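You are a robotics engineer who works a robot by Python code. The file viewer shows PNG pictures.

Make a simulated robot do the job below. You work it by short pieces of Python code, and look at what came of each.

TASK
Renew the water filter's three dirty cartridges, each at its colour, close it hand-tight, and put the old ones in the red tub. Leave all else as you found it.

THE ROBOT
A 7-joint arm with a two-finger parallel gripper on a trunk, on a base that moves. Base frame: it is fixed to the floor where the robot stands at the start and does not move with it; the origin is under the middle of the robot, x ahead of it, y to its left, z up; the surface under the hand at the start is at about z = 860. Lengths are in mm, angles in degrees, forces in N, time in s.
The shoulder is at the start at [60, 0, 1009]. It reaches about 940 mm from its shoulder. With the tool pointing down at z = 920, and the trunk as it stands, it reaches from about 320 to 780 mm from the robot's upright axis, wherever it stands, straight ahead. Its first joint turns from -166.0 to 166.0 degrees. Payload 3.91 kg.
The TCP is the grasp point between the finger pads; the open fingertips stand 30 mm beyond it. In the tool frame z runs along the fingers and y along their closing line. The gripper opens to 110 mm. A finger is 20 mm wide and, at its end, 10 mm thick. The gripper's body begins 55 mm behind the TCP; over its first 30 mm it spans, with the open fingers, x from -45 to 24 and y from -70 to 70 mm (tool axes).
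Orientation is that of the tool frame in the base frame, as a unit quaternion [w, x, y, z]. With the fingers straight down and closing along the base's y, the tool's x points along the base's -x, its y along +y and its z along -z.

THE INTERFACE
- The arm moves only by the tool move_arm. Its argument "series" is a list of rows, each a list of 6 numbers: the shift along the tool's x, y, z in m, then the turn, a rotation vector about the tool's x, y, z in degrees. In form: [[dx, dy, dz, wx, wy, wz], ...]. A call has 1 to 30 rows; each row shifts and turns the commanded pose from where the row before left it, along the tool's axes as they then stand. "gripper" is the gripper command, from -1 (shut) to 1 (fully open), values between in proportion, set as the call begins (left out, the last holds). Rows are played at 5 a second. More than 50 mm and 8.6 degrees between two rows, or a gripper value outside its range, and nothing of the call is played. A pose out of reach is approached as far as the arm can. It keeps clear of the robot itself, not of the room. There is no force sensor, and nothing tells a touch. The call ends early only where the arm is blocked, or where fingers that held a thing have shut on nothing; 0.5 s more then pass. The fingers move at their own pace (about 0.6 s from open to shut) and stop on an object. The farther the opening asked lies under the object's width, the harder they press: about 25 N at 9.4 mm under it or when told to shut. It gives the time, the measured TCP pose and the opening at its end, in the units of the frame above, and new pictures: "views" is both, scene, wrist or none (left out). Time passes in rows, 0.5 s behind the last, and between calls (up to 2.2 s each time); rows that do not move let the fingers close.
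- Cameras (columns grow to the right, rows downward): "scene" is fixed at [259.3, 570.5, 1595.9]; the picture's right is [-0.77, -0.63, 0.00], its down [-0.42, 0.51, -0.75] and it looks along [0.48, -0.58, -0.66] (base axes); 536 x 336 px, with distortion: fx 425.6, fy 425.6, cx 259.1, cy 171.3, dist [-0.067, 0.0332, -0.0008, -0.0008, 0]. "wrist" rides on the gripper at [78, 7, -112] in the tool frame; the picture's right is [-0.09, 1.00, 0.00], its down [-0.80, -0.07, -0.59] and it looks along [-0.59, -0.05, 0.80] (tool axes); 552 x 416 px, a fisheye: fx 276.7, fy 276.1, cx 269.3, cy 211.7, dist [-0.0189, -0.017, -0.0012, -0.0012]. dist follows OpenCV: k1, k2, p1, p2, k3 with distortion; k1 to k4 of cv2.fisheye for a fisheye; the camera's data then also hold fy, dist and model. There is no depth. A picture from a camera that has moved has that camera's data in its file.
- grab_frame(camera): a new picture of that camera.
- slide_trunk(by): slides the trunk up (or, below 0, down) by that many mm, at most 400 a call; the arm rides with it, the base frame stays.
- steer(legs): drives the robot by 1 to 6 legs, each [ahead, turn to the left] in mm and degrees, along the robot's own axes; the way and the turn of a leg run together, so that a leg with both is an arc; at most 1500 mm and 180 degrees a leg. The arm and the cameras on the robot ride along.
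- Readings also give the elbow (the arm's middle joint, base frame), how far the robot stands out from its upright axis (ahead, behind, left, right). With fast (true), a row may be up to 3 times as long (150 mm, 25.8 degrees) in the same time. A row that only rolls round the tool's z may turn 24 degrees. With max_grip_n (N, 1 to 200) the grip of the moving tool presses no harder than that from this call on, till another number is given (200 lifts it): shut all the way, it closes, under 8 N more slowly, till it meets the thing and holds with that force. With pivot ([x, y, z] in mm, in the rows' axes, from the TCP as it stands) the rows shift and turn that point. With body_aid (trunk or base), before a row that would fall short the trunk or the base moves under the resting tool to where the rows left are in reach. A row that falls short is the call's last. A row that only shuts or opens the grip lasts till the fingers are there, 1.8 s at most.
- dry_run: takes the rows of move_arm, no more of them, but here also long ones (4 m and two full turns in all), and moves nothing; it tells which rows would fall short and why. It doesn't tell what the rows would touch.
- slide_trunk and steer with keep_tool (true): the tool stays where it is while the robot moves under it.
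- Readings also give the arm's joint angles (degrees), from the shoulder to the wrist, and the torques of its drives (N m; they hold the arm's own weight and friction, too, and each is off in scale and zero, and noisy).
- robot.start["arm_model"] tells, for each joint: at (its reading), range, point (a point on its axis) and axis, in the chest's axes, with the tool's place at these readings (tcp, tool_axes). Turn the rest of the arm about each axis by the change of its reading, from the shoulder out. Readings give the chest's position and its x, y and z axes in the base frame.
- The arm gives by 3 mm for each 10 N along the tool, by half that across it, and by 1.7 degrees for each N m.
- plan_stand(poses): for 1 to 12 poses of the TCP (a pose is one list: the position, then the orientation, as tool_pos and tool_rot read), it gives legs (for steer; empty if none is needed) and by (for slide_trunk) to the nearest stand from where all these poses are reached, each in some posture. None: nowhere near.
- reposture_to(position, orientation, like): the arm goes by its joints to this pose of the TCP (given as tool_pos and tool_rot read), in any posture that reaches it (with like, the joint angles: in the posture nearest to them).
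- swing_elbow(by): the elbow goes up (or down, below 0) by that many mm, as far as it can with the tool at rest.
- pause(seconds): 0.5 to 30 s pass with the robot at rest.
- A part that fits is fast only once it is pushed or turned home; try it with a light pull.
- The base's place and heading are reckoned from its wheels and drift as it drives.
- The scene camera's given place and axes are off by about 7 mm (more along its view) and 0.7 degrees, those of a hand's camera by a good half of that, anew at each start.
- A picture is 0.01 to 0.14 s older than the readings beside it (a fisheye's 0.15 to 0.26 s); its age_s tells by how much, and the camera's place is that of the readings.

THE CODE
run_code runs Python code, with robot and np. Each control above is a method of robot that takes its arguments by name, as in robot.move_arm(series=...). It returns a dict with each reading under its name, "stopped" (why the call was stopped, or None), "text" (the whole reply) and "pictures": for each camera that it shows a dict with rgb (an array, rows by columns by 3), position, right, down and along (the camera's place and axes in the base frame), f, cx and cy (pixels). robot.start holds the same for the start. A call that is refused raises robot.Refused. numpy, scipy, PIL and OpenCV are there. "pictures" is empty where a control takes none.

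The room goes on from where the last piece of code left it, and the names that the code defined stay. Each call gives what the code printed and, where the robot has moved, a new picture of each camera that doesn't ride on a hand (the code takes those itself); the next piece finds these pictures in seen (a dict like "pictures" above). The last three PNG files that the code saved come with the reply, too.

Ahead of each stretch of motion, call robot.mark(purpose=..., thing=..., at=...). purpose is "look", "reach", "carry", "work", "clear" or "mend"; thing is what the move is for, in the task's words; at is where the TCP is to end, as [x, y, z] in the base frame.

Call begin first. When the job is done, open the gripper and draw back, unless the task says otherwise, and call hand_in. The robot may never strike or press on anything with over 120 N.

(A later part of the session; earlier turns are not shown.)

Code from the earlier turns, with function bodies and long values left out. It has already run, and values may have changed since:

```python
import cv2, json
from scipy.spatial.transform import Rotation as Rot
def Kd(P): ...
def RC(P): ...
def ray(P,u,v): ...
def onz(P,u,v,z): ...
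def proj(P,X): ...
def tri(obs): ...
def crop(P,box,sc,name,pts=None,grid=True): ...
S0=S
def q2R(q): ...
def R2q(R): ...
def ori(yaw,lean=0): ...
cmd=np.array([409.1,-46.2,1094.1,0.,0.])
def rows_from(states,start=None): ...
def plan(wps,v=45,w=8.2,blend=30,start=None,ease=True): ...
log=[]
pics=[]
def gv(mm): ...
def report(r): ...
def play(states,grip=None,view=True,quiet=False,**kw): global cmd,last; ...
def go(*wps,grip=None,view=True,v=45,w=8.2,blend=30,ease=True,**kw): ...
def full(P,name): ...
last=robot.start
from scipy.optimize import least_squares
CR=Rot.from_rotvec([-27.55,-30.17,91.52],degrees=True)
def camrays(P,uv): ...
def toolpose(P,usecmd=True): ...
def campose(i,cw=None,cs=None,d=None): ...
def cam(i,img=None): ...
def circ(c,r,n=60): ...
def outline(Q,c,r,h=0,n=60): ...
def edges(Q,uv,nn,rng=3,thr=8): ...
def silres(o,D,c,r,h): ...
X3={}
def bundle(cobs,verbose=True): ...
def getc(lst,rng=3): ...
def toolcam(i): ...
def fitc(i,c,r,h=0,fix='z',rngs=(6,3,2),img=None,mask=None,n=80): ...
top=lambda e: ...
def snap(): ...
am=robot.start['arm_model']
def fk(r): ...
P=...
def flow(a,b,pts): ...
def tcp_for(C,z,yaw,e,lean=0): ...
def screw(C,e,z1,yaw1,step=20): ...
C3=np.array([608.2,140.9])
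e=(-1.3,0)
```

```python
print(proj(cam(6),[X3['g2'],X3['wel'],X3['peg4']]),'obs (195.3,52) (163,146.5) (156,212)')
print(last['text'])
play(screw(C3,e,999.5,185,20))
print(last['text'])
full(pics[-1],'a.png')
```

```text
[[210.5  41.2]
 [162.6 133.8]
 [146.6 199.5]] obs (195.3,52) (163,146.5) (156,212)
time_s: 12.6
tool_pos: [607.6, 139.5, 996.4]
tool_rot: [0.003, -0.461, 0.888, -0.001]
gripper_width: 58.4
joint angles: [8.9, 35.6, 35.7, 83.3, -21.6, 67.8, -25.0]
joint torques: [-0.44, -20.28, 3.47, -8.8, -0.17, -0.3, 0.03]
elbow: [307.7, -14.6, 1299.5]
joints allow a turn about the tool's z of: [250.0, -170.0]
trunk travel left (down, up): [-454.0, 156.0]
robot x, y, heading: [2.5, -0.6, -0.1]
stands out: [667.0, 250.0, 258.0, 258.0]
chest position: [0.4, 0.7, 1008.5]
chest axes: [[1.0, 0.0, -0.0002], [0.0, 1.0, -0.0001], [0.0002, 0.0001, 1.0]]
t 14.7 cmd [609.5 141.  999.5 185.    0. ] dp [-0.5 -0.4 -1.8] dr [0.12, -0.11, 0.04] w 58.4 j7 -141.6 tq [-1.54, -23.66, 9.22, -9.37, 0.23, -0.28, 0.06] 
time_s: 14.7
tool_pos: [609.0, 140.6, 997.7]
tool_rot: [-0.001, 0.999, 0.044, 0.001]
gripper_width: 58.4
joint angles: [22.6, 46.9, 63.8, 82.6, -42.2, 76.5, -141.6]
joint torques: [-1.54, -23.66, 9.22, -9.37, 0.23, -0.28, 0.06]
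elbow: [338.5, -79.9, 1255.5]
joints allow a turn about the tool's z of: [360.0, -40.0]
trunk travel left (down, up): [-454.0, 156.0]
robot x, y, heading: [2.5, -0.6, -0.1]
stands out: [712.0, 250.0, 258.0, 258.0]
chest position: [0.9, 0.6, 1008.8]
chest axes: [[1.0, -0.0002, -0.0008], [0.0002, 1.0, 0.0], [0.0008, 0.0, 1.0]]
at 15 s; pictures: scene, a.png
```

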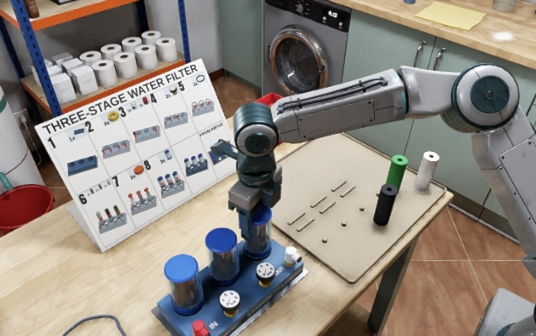

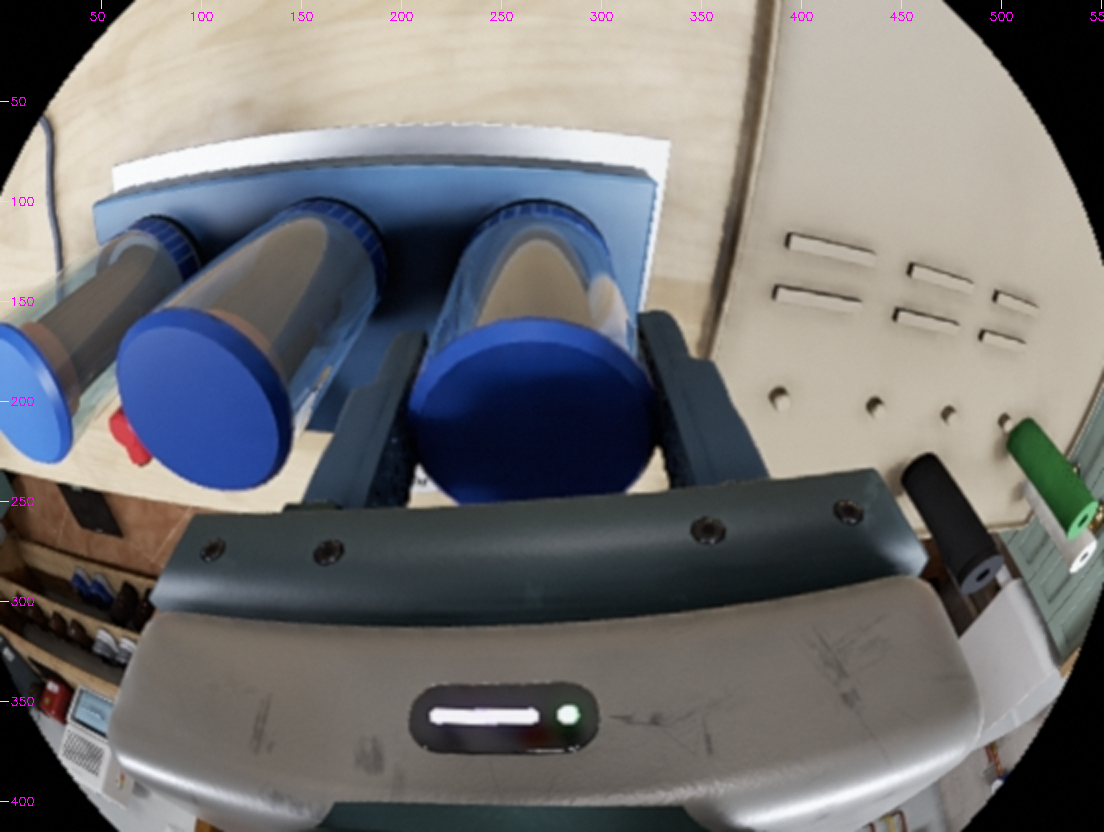

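```python
def hold(st,n=1): st=np.array(st,float); return np.vstack([st]+[st[-1:]]*n)
def go(*wps,grip=None,view=True,v=45,w=8.2,blend=30,ease=True,**kw):
    st=plan(wps,v,w,blend,ease=ease)
    return play(hold(st) if view else st,grip,view,**kw)
C3=np.array([608.0,140.6]);e=(0,0)
robot.mark(purpose='work',thing='unscrew the filter housing of the green stage',at=[608,140.6,1002])
play([[608.7,140.7,997.8,185,0]],grip=70,view=False)
play(hold(screw(C3,e,997.8,-140,23.5)))
play([cmd.copy()],grip=0)
play(hold(screw(C3,e,1000.3,-50,20)))
full(pics[-1],'a.png')
```

```text
t 15.4 cmd [608.7 140.7 997.8 185.    0. ] dp [0.  1.2 1.5] dr [0.12, -0.11, 0.16] w 70.4 j7 -141.7 tq [-0.87, -18.51, 5.39, -6.04, 0.0, 0.06, 0.11] 
t 19.0 cmd [ 608.   140.6  997.8 -140.     0. ] dp [0.  0.2 1.6] dr [0.11, 0.04, -0.38] w 70.4 j7 151.8 tq [-1.02, -19.61, -1.14, -7.97, 0.1, 0.05, -0.05] 
t 20.0 cmd [ 608.   140.6  997.8 -140.     0. ] dp [0.1 0.  1.6] dr [0.15, -0.07, -0.12] w 58.6 j7 151.5 tq [-1.04, -19.4, -1.06, -7.75, 0.11, -0.03, 0.13] 
t 21.8 cmd [ 608.   140.6 1000.3  -50.     0. ] dp [-0.5  0.7 -0.4] dr [-0.06, 0.15, 0.2] w 58.6 j7 69.4 tq [-0.73, -23.04, 1.27, -10.23, -0.01, -0.51, 0.04]
at 22 s; pictures: scene, a.png
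```

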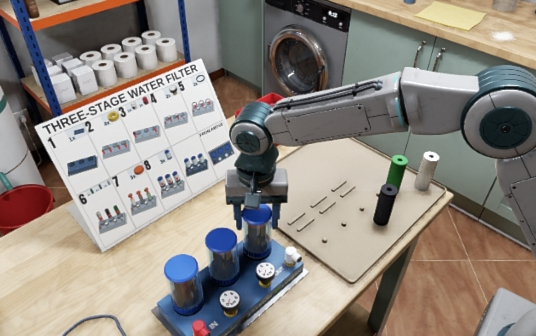

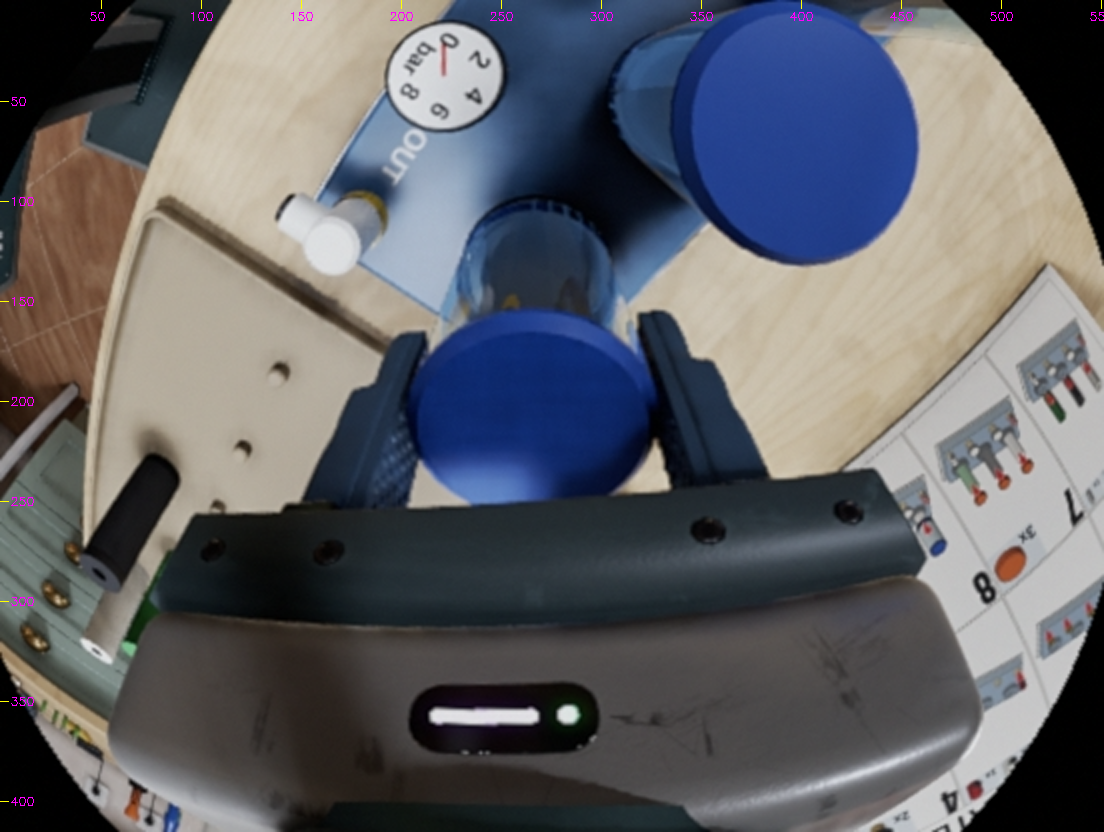

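```python
def dpc(P=None):
    P=P or pics[-1];return toolpose(P,False)[0]-P['cmd'][:3]
print([dpc(P) for P in pics[-3:]],[fk(r)-c[:3] for c,r in log[-6:]])
play(hold(screw(C3,e,1001.8,75,20)))
print(dpc(),fk(last)-cmd[:3])
full(pics[-1],'a.png')
```

```text
[array([ 0.3, -0.1,  0.9]), array([ 0.2, -0. ,  1.3]), array([-0.1,  0.1, -0.8])] [array([ 0.3,  0.3, -0.2]), array([ 0. ,  1. , -2.5]), array([-0.3,  2. ,  2.2]), array([0.8, 0. , 0.5]), array([1.1, 0.6, 1.1]), array([ 0.5,  0.8, -1. ])]
t 23.9 cmd [ 608.   140.6 1001.8   75.     0. ] dp [ 0.3  1.3 -1.9] dr [-0.09, -0.07, 0.05] w 58.6 j7 -43.4 tq [-0.64, -23.42, 4.61, -11.14, -0.12, -0.41, 0.05] 
[ 0.4  0.3 -2.4] [ 0.4  0.9 -1.7]
at 24 s; pictures: scene, a.png
```

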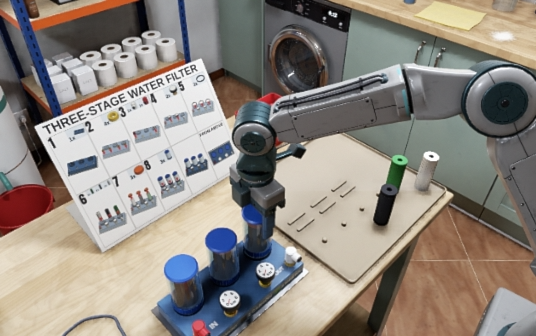

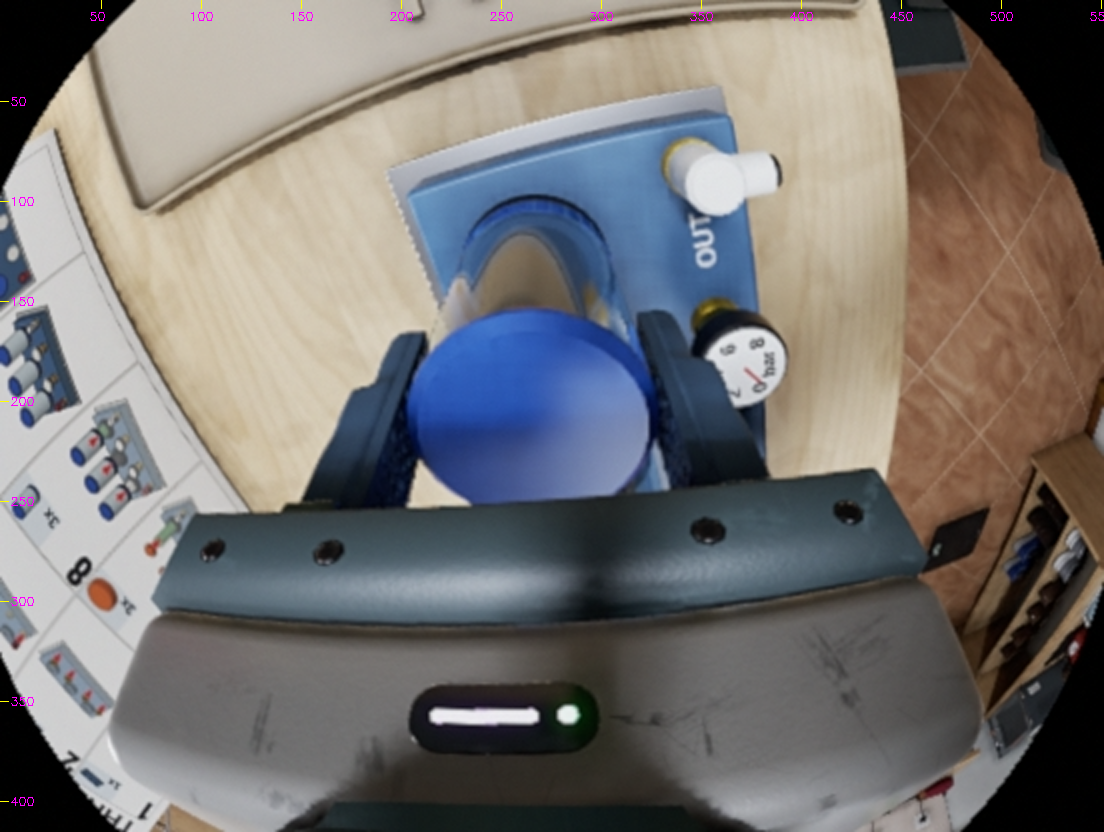

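```python
def avg(camn,n=6):
    fr=[robot.grab_frame(camera=camn)['pictures'][camn] for i in range(n)];Q=dict(fr[0]);Q['rgb']=np.mean([f['rgb'] for f in fr],0).round().astype(np.uint8);return Q
def gam(im,g=.6): return (255*(im/255.)**g).astype(np.uint8)
Sn=avg('scene')
a=np.hstack([gam(s['rgb'])[195:290,205:280] for s in (S0,Sn)])
crop(a,(0,0,150,95),9,'a.png',grid=False)
print(len(pics))
a=np.vstack([np.hstack([gam(pics[i]['rgb'])[85:175,215:325] for i in ii]) for ii in ((5,7,8),(9,11,12),(13,10,3))])
crop(a,(0,0,330,270),4,'b.png',grid=False)
for i in (5,7,8,9,10,11,12,13):
    p,Rm=pics[i].setdefault('pose',toolpose(pics[i]))
    c=fitc(i,[p[0],p[1],p[2]+8],29.6,2,'r',mask=top)[0];print(i,c,Rm.inv().apply(c-p))
for i in (5,10,11,12):print(i,fitc(i,[620,230,1001.7],29.6,2,'r')[:3])
print(last['text'])
```

```text
14
5 [ 607.5  140.  1001.4] [-2.5  0.1 -7.4]
7 [ 609.8  140.  1002.1] [-2.3  0.  -7.7]
8 [ 608.9  141.4 1003.8] [-2.3  0.3 -7.8]
9 [ 606.6  140.4 1004.7] [-2.8  0.1 -6.8]
10 [ 607.7  139.6 1004. ] [-0.9  0.4 -5.7]
11 [ 607.3  139.8 1004.6] [-1.1  0.1 -6. ]
12 [ 608.9  139.6 1005.4] [-1.4 -0.  -5.6]
13 [ 608.5  142.1 1006. ] [-1.3  0.1 -5.6]
5 (array([ 618.9,  230.2, 1001.7]), 29.6, 0.22)
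10 (array([619.9, 233.9, 994.1]), 29.6, 0.23)
11 (array([ 618.3,  229.8, 1001.7]), 29.6, 0.22)
12 (array([619.3, 233.6, 994.1]), 29.6, 0.24)
time_s: 23.9
tool_pos: [608.3, 141.9, 999.9]
tool_rot: [0.0, -0.609, 0.793, -0.001]
gripper_width: 58.6
joint angles: [10.8, 36.6, 39.5, 82.7, -24.1, 69.2, -43.4]
joint torques: [-0.64, -23.42, 4.61, -11.14, -0.12, -0.41, 0.05]
elbow: [310.3, -20.4, 1296.4]
joints allow a turn about the tool's z of: [270.0, -150.0]
trunk travel left (down, up): [-454.0, 156.0]
robot x, y, heading: [2.5, -0.6, -0.1]
stands out: [668.0, 250.0, 258.0, 258.0]
chest position: [0.8, 0.3, 1009.3]
chest axes: [[1.0, -0.0002, -0.0005], [0.0002, 1.0, -0.0001], [0.0005, 0.0001, 1.0]]
at 24 s; pictures: a.png, b.png
```

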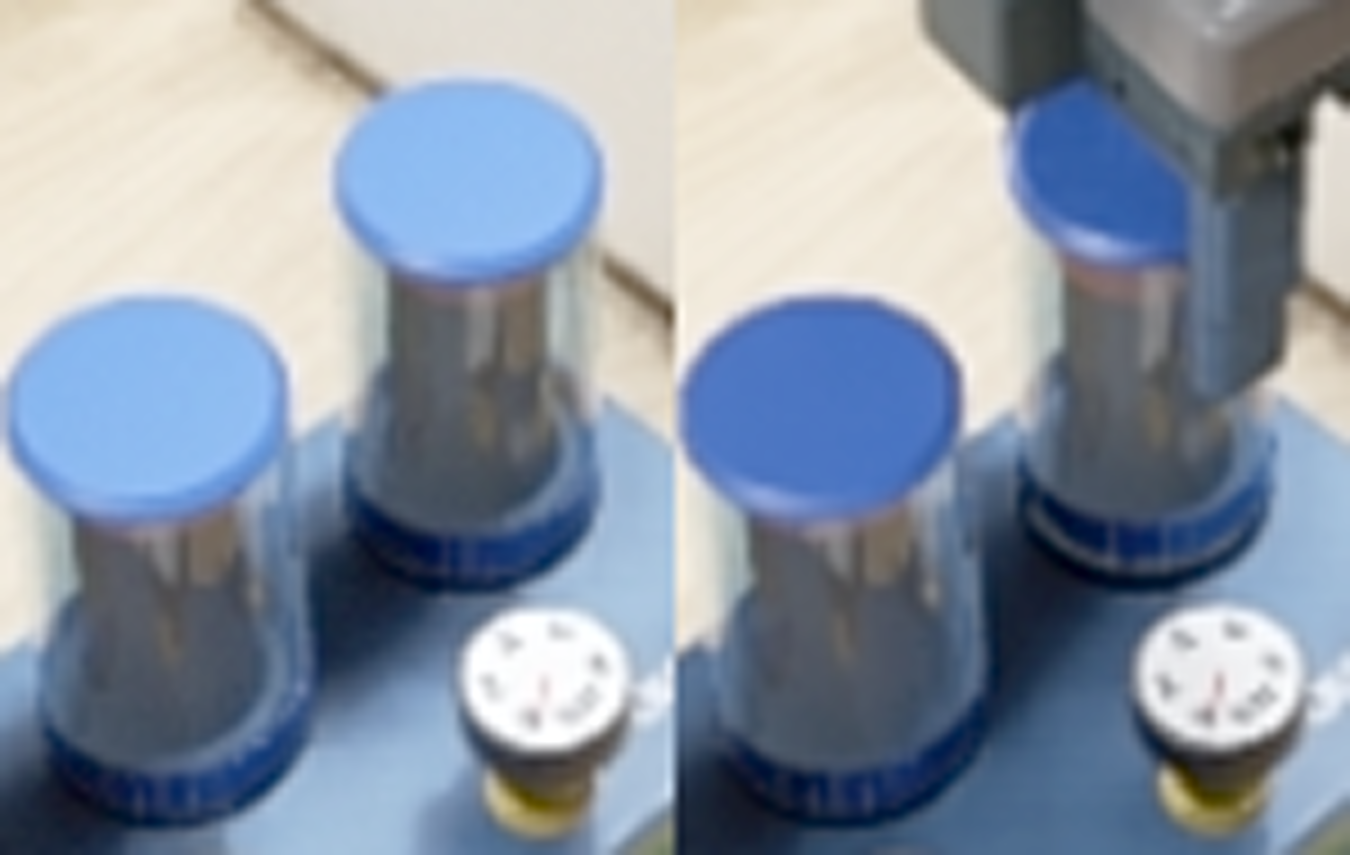

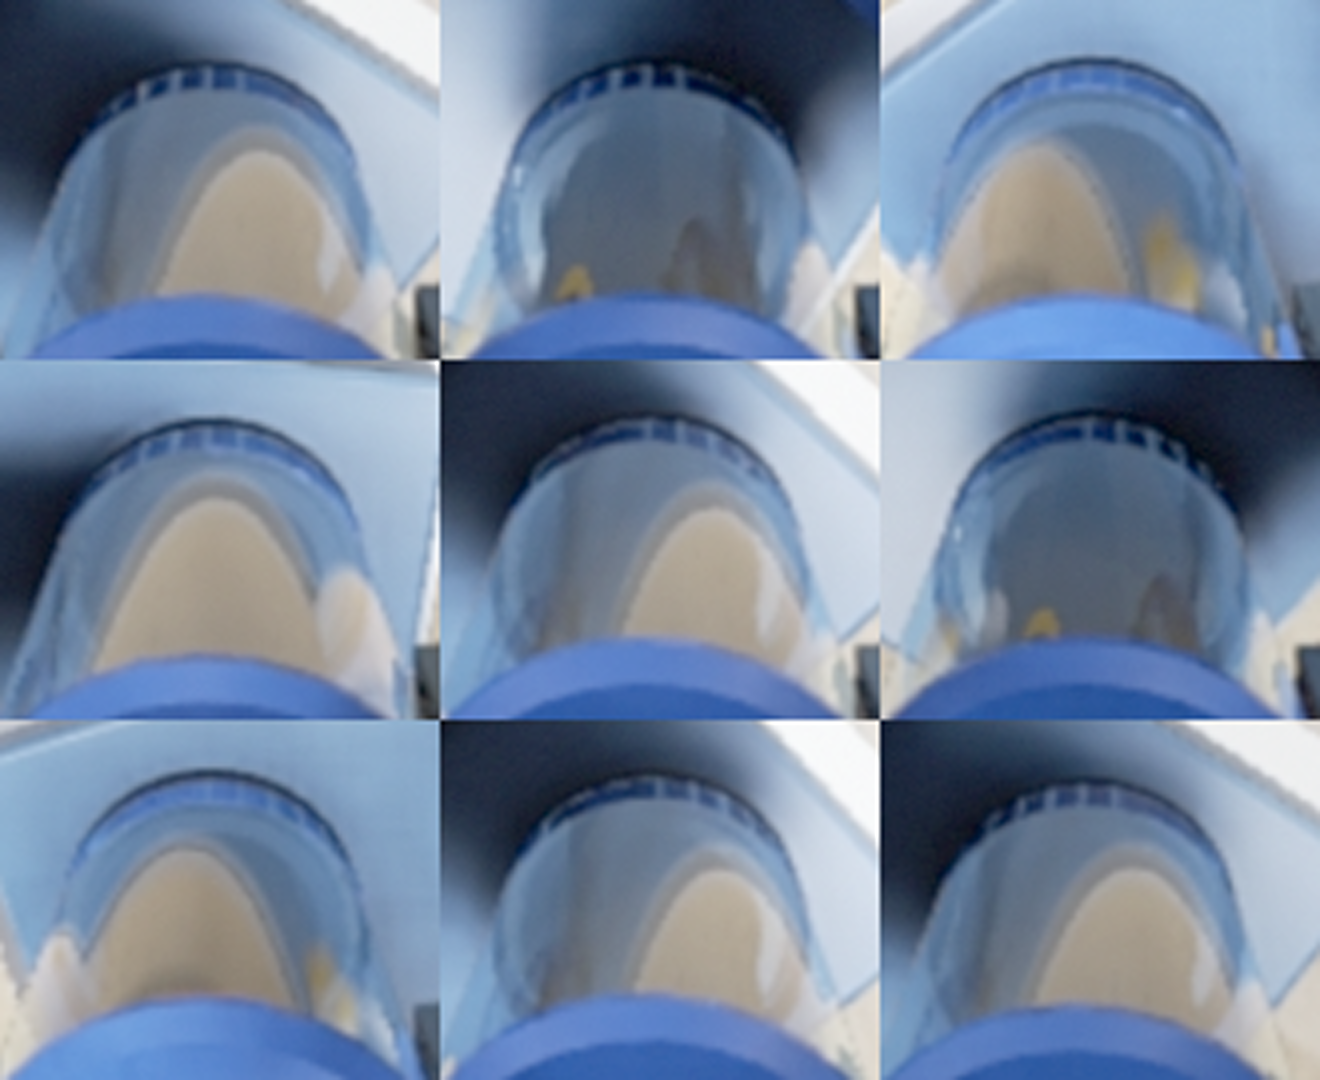

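```python
play(hold(screw(C3,e,1002.3,208,20)))
print(dpc(),fk(last)-cmd[:3],last['joint angles'])
full(pics[-1],'a.png')
```

```text
t 26.0 cmd [ 608.   140.6 1002.3  208.     0. ] dp [ 0.5  0.1 -0.2] dr [0.11, 0.03, -0.09] w 58.6 j7 -162.6 tq [-0.52, -21.75, 8.09, -8.37, -0.33, -0.43, 0.05] 
[ 0.8  0.4 -1. ] [ 0.7 -0.1 -0.5] [24.2, 48.9, 68.1, 82.5, -45.4, 78.7, -162.6]
at 26 s; pictures: scene, a.png
```

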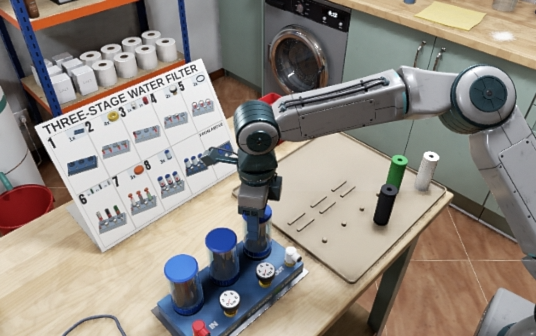

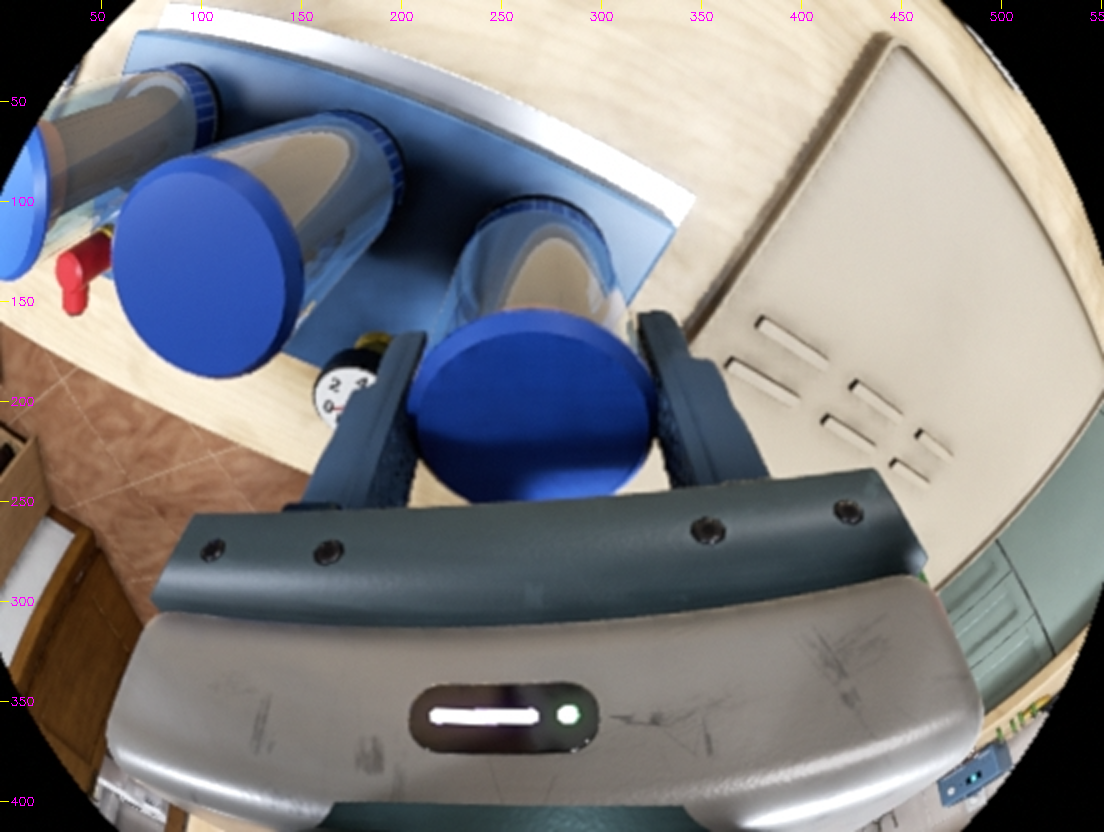

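```python
go([608,140.6,1005.3,208,0],ease=False)
print(dpc(),fk(last)-cmd[:3])
for i in (-2,-1):
    p,Rm=pics[i].setdefault('pose',toolpose(pics[i]))
    c=fitc(i,[p[0],p[1],p[2]+6],29.6,2,'r',mask=top)[0];print(i,c,Rm.inv().apply(c-p),fitc(i,[619,230,1001.7],29.6,2,'r')[0]-p)
```

```text
t 26.4 cmd [ 608.   140.6 1005.3  208.     0. ] dp [ 0.5  0.1 -3.1] dr [0.11, 0.03, 0.02] w 58.6 j7 -162.7 tq [0.67, -24.6, 8.49, -10.07, -0.58, -0.12, 0.08] 
[ 0.8  0.3 -4. ] [ 0.6 -0.3 -3.4]
-2 [ 607.3  140.2 1007.4] [-1.3 -0.  -5.7] [ 5.2 90.   0.1]
-1 [ 607.4  140.2 1008.7] [-1.2 -0.  -5.8] [10.1 89.5  0. ]
at 26 s; pictures: scene
```

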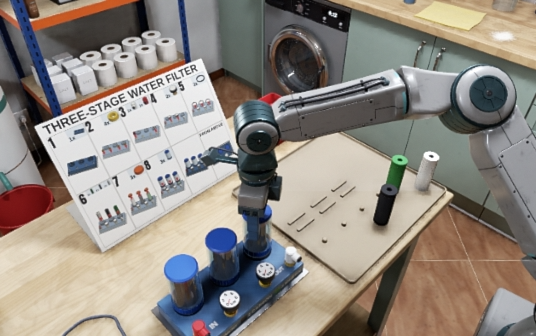

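```python
go([608,140.6,1000.5,208,0],ease=False,view=False)
play([cmd.copy()],grip=70,view=False)
play(hold(screw(C3,e,998.5,-65,23.5)))
play([cmd.copy()],grip=0);print(dpc())
play(hold(screw(C3,e,1002,10,20)))
print(dpc(),fk(last)-cmd[:3],last['joint angles'])
full(pics[-1],'a.png')
```

```text
t 26.9 cmd [ 608.   140.6 1000.5  208.     0. ] dp [0.4 0.1 1.6] dr [0.14, -0.08, 0.02] w 58.6 j7 -162.6 tq [0.15, -20.78, 6.67, -6.63, 0.13, 0.37, 0.05] 
t 27.4 cmd [ 608.   140.6 1000.5  208.     0. ] dp [-0.6 -0.8  0.8] dr [0.14, -0.08, -0.09] w 70.6 j7 -162.6 tq [-1.03, -18.59, 5.98, -5.91, 0.04, 0.07, 0.05] 
t 30.7 cmd [608.  140.6 998.5 -65.    0. ] dp [ 0.5 -0.9  0.8] dr [-0.04, 0.16, -0.25] w 70.6 j7 83.6 tq [-1.21, -19.45, 0.57, -8.04, 0.07, -0.02, 0.1] 
t 31.7 cmd [608.  140.6 998.5 -65.    0. ] dp [ 0.3 -0.4  0.7] dr [-0.04, 0.16, -0.25] w 58.8 j7 83.6 tq [-0.93, -19.55, 0.53, -8.0, 0.08, -0.12, 0.09] 
[ 0.7 -0.3 -0. ]
t 33.3 cmd [ 608.   140.6 1002.    10.     0. ] dp [-0.5 -0.3 -3.3] dr [-0.01, 0.11, 0.1] w 58.8 j7 15.4 tq [-0.44, -23.4, 3.12, -11.14, 0.05, -0.26, 0.05] 
[-0.5 -0.2 -2.7] [-0.3  0.9 -2.7] [2.9, 33.7, 26.4, 82.5, -15.6, 67.5, 15.4]
at 33 s; pictures: scene, a.png
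```

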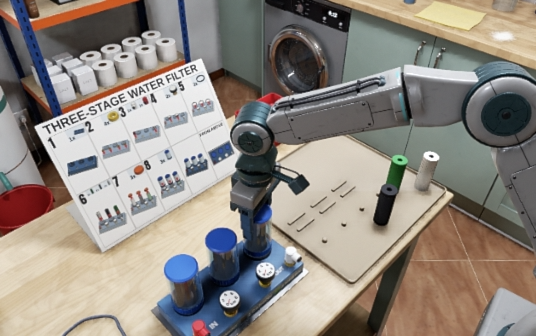

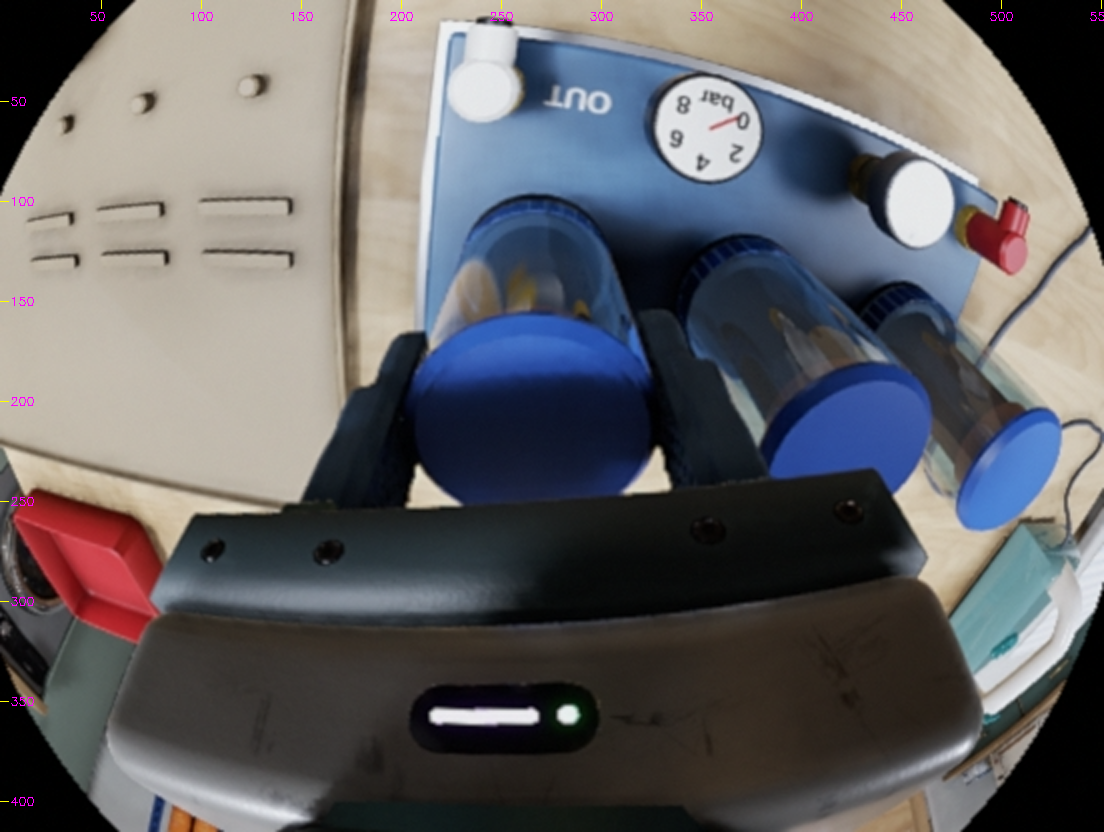

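```python
def held(i=-1,dz=7):
    p,Rm=pics[i].setdefault('pose',toolpose(pics[i]))
    c=fitc(i,[p[0],p[1],p[2]+dz],29.6,2,'r',mask=top)[0];return c,Rm.inv().apply(c-p)
print(held(-2),held())
for yaw,z in ((105,1002.6),(208,1003.3)):
    play(hold(screw(C3,e,z,yaw,22)));print(dpc(),held())
    if dpc()[2]>-.8:break
full(pics[-1],'a.png')
```

```text
(array([ 608.8,  139.7, 1006.7]), array([-0.8,  0. , -8.2])) (array([ 609.6,  140.8, 1007.4]), array([-2., -0., -7.]))
t 35.0 cmd [ 608.   140.6 1002.6  105.     0. ] dp [ 0.2  0.3 -2.4] dr [-0.07, -0.09, 0.11] w 58.8 j7 -70.1 tq [0.48, -22.77, 4.73, -9.97, -0.35, 0.12, 0.05] 
[ 0.5  0.4 -2.6] (array([ 608. ,  141.4, 1009.7]), array([-0.7,  0.1, -8.6]))
t 36.7 cmd [ 608.   140.6 1003.3  208.     0. ] dp [ 0.   0.3 -1.9] dr [-0.0, -0.0, 0.24] w 58.8 j7 -163.0 tq [-0.21, -21.36, 7.81, -8.31, -0.35, -0.35, 0.07] 
[ 0.4  0.1 -2.4] (array([ 607.5,  140.3, 1010. ]), array([-0.8, -0. , -8.1]))
at 37 s; pictures: scene, a.png
```

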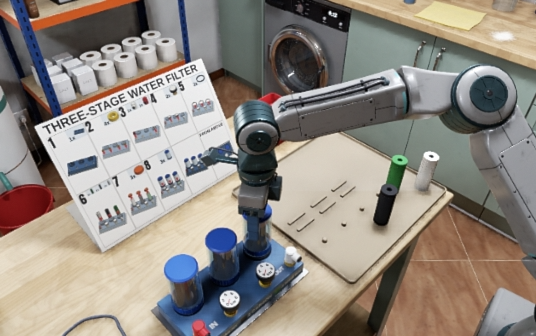

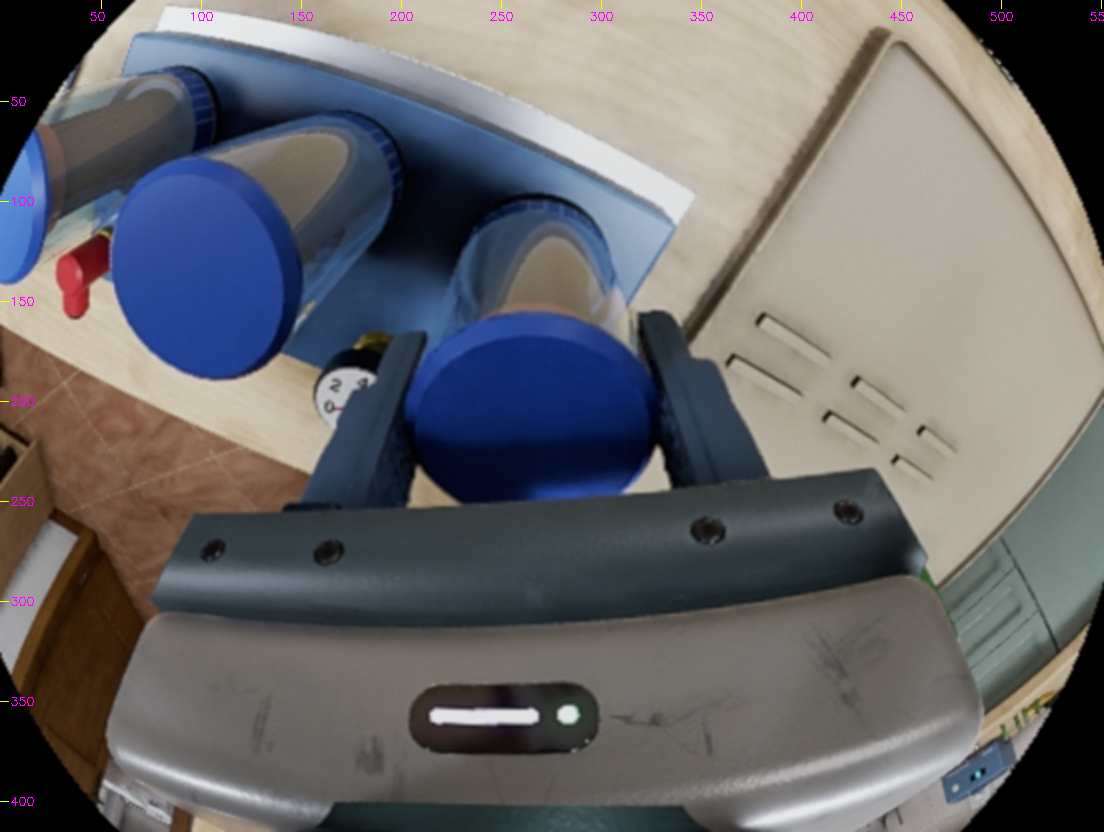

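```python
play([[608,140.6,1001,208,0]],grip=70,view=False)
play(hold(screw(C3,e,1001,-148,23.5)))
play([cmd.copy()],grip=0);z0=dpc()[2];print(dpc(),held())
for yaw,z in ((0,1004.7),(105,1005.6),(208,1006.4)):
    play(hold(screw(C3,e,z-z0,yaw,23)));print(dpc(),held())
    if dpc()[2]-z0>-1:break
full(pics[-1],'a.png')
```

```text
t 37.4 cmd [ 608.   140.6 1001.   208.     0. ] dp [0.2 0.4 0.3] dr [0.14, -0.08, -0.23] w 69.6 j7 -162.7 tq [-0.73, -18.71, 6.0, -5.65, 0.06, 0.0, 0.1] 
t 41.4 cmd [ 608.   140.6 1001.  -148.     0. ] dp [-0.2  0.8  0.2] dr [-0.11, -0.03, 0.16] w 69.6 j7 159.0 tq [-0.81, -20.25, -1.4, -7.84, -0.03, -0.06, 0.06] 
t 42.3 cmd [ 608.   140.6 1001.  -148.     0. ] dp [-0.1  0.3  0.5] dr [-0.19, -0.17, 0.05] w 58.4 j7 159.0 tq [-0.86, -19.53, -1.08, -7.91, 0.06, -0.1, 0.09] 
[ 0.2 -0.4  0.6] (array([ 607.4,  139.8, 1009.3]), array([-0.9,  0.1, -8. ]))
t 44.5 cmd [ 608.   140.6 1004.1   -0.     0. ] dp [-0.1  0.3  1.3] dr [0.11, -0.11, -0.11] w 58.4 j7 23.7 tq [-0.48, -20.18, 1.34, -7.75, 0.06, -0.06, 0.14] 
[0.2 0.1 1.2] (array([ 609.2,  140.7, 1012.6]), array([-1. ,  0. , -7.7]))
at 45 s; pictures: scene, a.png
```

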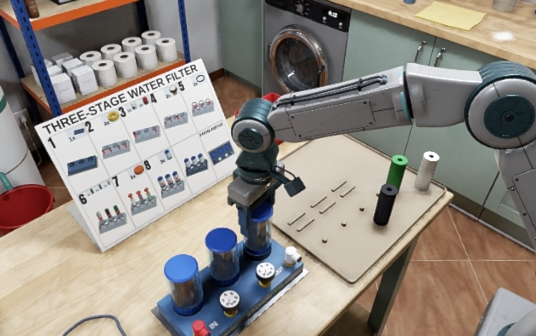

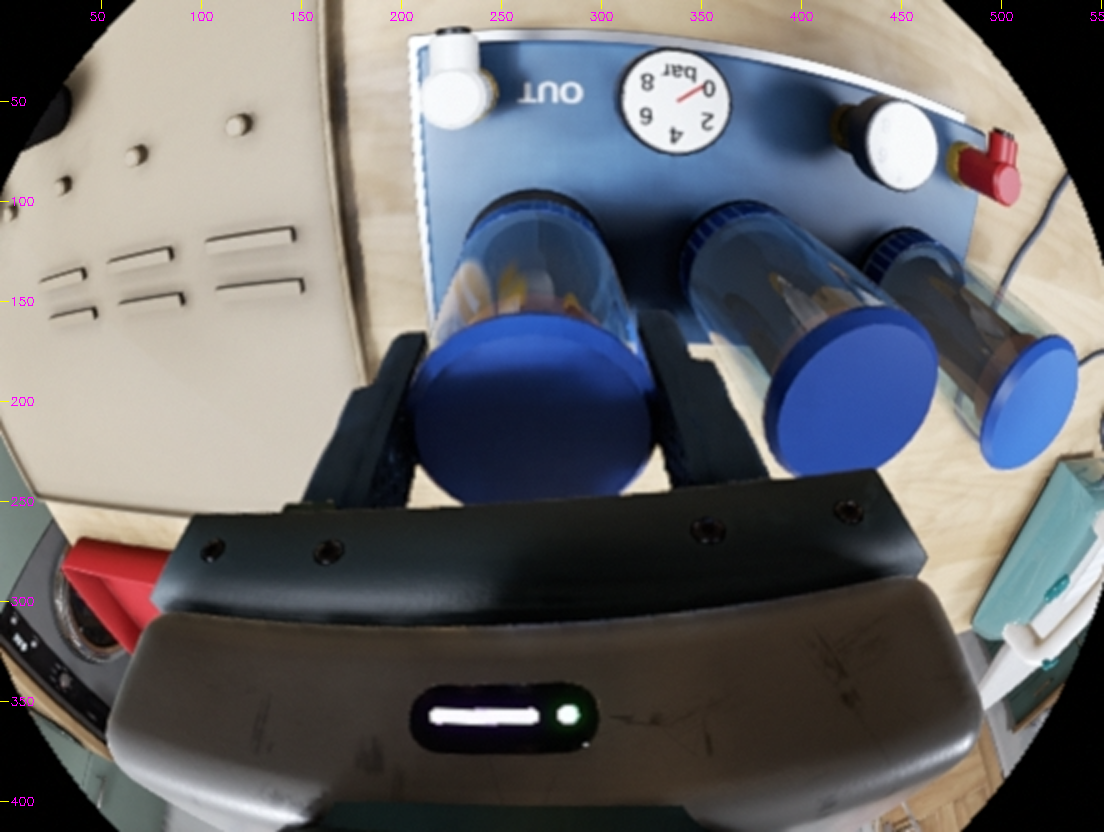

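```python
robot.mark(purpose='carry',thing='filter housing of the green stage, to the tray',at=[690,-10,968])
go([608,140.6,1128,0,0],v=28)
print(dpc(),held())
Sn=avg('scene');crop(gam(Sn['rgb'],.7),(200,120,320,290),7,'a.png');full(pics[-1],'b.png')
```

```text
t 46.3 cmd [ 608.   140.6 1128.     0.     0. ] dp [-1.1 -1.6 -0.2] dr [0.11, -0.11, -0.23] w 58.4 j7 21.7 tq [-0.8, -18.66, 1.13, -8.61, 0.06, 0.05, 0.03] 
[-0.7 -1.2 -0.4] (array([ 608.4,  140. , 1135.7]), array([-0.8,  0.2, -8. ]))
at 46 s; pictures: scene, a.png, b.png
```

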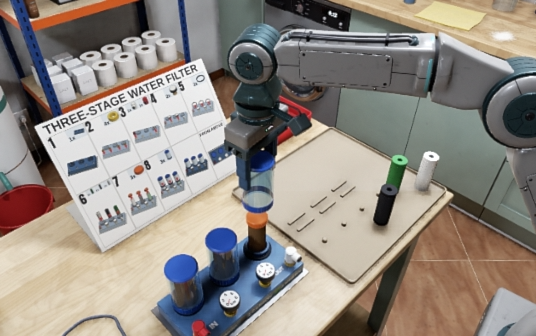

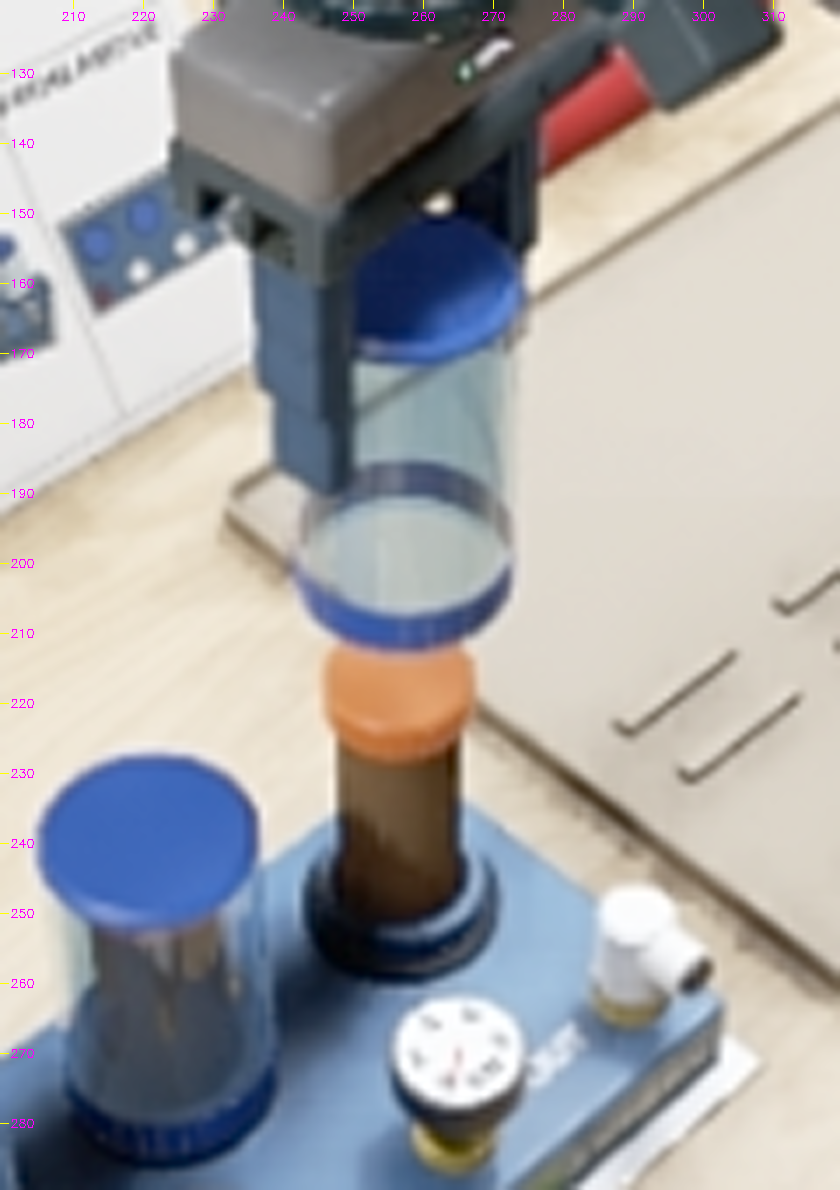

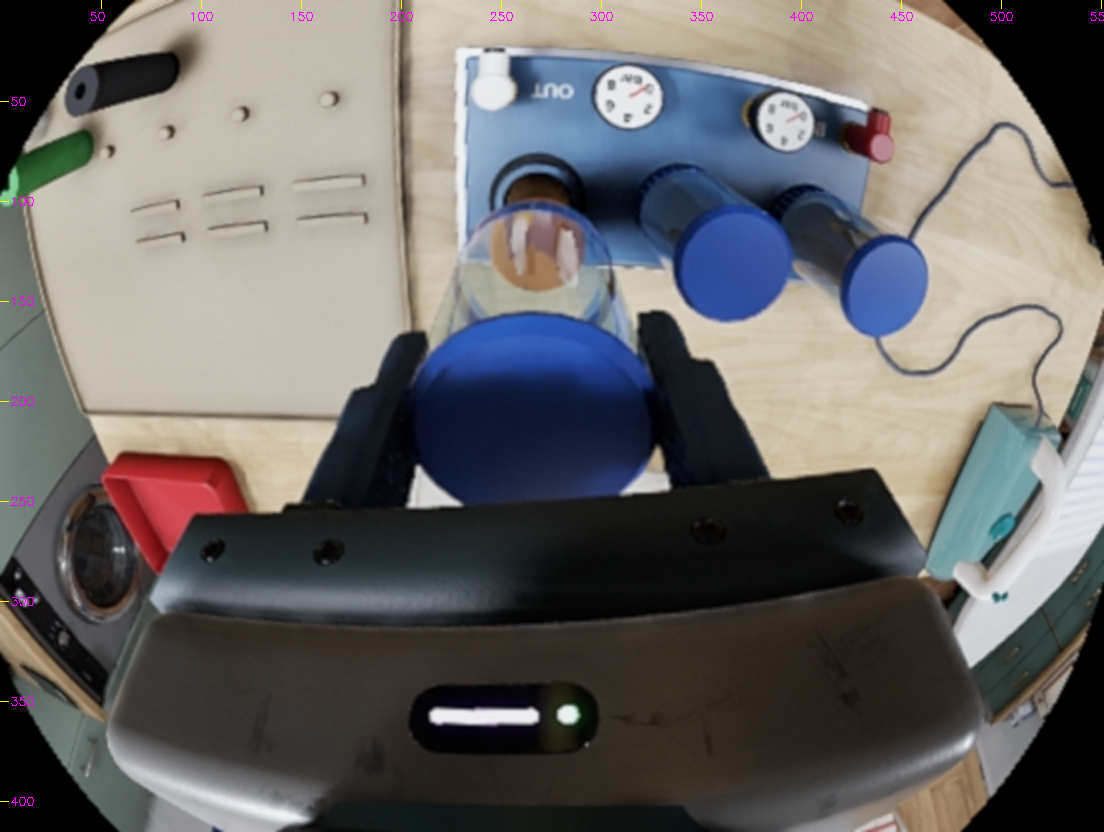

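```python
for i,P in enumerate(pics):print(i,P['cmd'],end='; ')
n=len(pics)-1
crop(pics[n],(0,10,200,140),6,'a.png');crop(pics[n],(210,10,470,170),5,'b.png');crop(pics[n-1],(0,10,260,170),5,'c.png')
print()
for i in (12,n-1,n):print(fitc(i,X3['g2'],16,0,'z',rngs=(3,2,2))[:3],fitc(i,X3['wel'],9.5,0,'z',rngs=(3,2,2))[:3])
```

```text
0 [ 409.1  -46.2 1094.1    0.     0. ]; 1 [ 502.    40.  1081.   -65.4    0. ]; 2 [ 615.  145. 1065. -145.    0.]; 3 [ 609.8  141.6  994.  -150.     0. ]; 4 [ 609.8  141.6  994.  -150.     0. ]; 5 [ 609.8  141.6  994.  -150.     0. ]; 6 [609.8 141.6 994.8 -60.    0. ]; 7 [609.8 141.6 994.8 -60.    0. ]; 8 [607.5 139.8 996.3  55.    0. ]; 9 [609.5 141.  999.5 185.    0. ]; 10 [ 608.   140.6  997.8 -140.     0. ]; 11 [ 608.   140.6  997.8 -140.     0. ]; 12 [ 608.   140.6 1000.3  -50.     0. ]; 13 [ 608.   140.6 1001.8   75.     0. ]; 14 [ 608.   140.6 1002.3  208.     0. ]; 15 [ 608.   140.6 1005.3  208.     0. ]; 16 [608.  140.6 998.5 -65.    0. ]; 17 [608.  140.6 998.5 -65.    0. ]; 18 [ 608.   140.6 1002.    10.     0. ]; 19 [ 608.   140.6 1002.6  105.     0. ]; 20 [ 608.   140.6 1003.3  208.     0. ]; 21 [ 608.   140.6 1001.  -148.     0. ]; 22 [ 608.   140.6 1001.  -148.     0. ]; 23 [ 608.   140.6 1004.1   -0.     0. ]; 24 [ 608.   140.6 1128.     0.     0. ]; 
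(array([545. , 194.1, 931.6]), 14.25, 0.6) (array([537.4, 123.1, 931.7]), 10.15, 0.55)
(array([544.3, 195. , 931.6]), 15.17, 0.64) (array([535.6, 125.2, 931.7]), 9.02, 0.63)
(array([545.2, 195.3, 931.6]), 17.79, 0.01) (array([536.1, 123.8, 931.7]), 11.67, 0.23)
at 46 s; pictures: a.png, b.png, c.png
```

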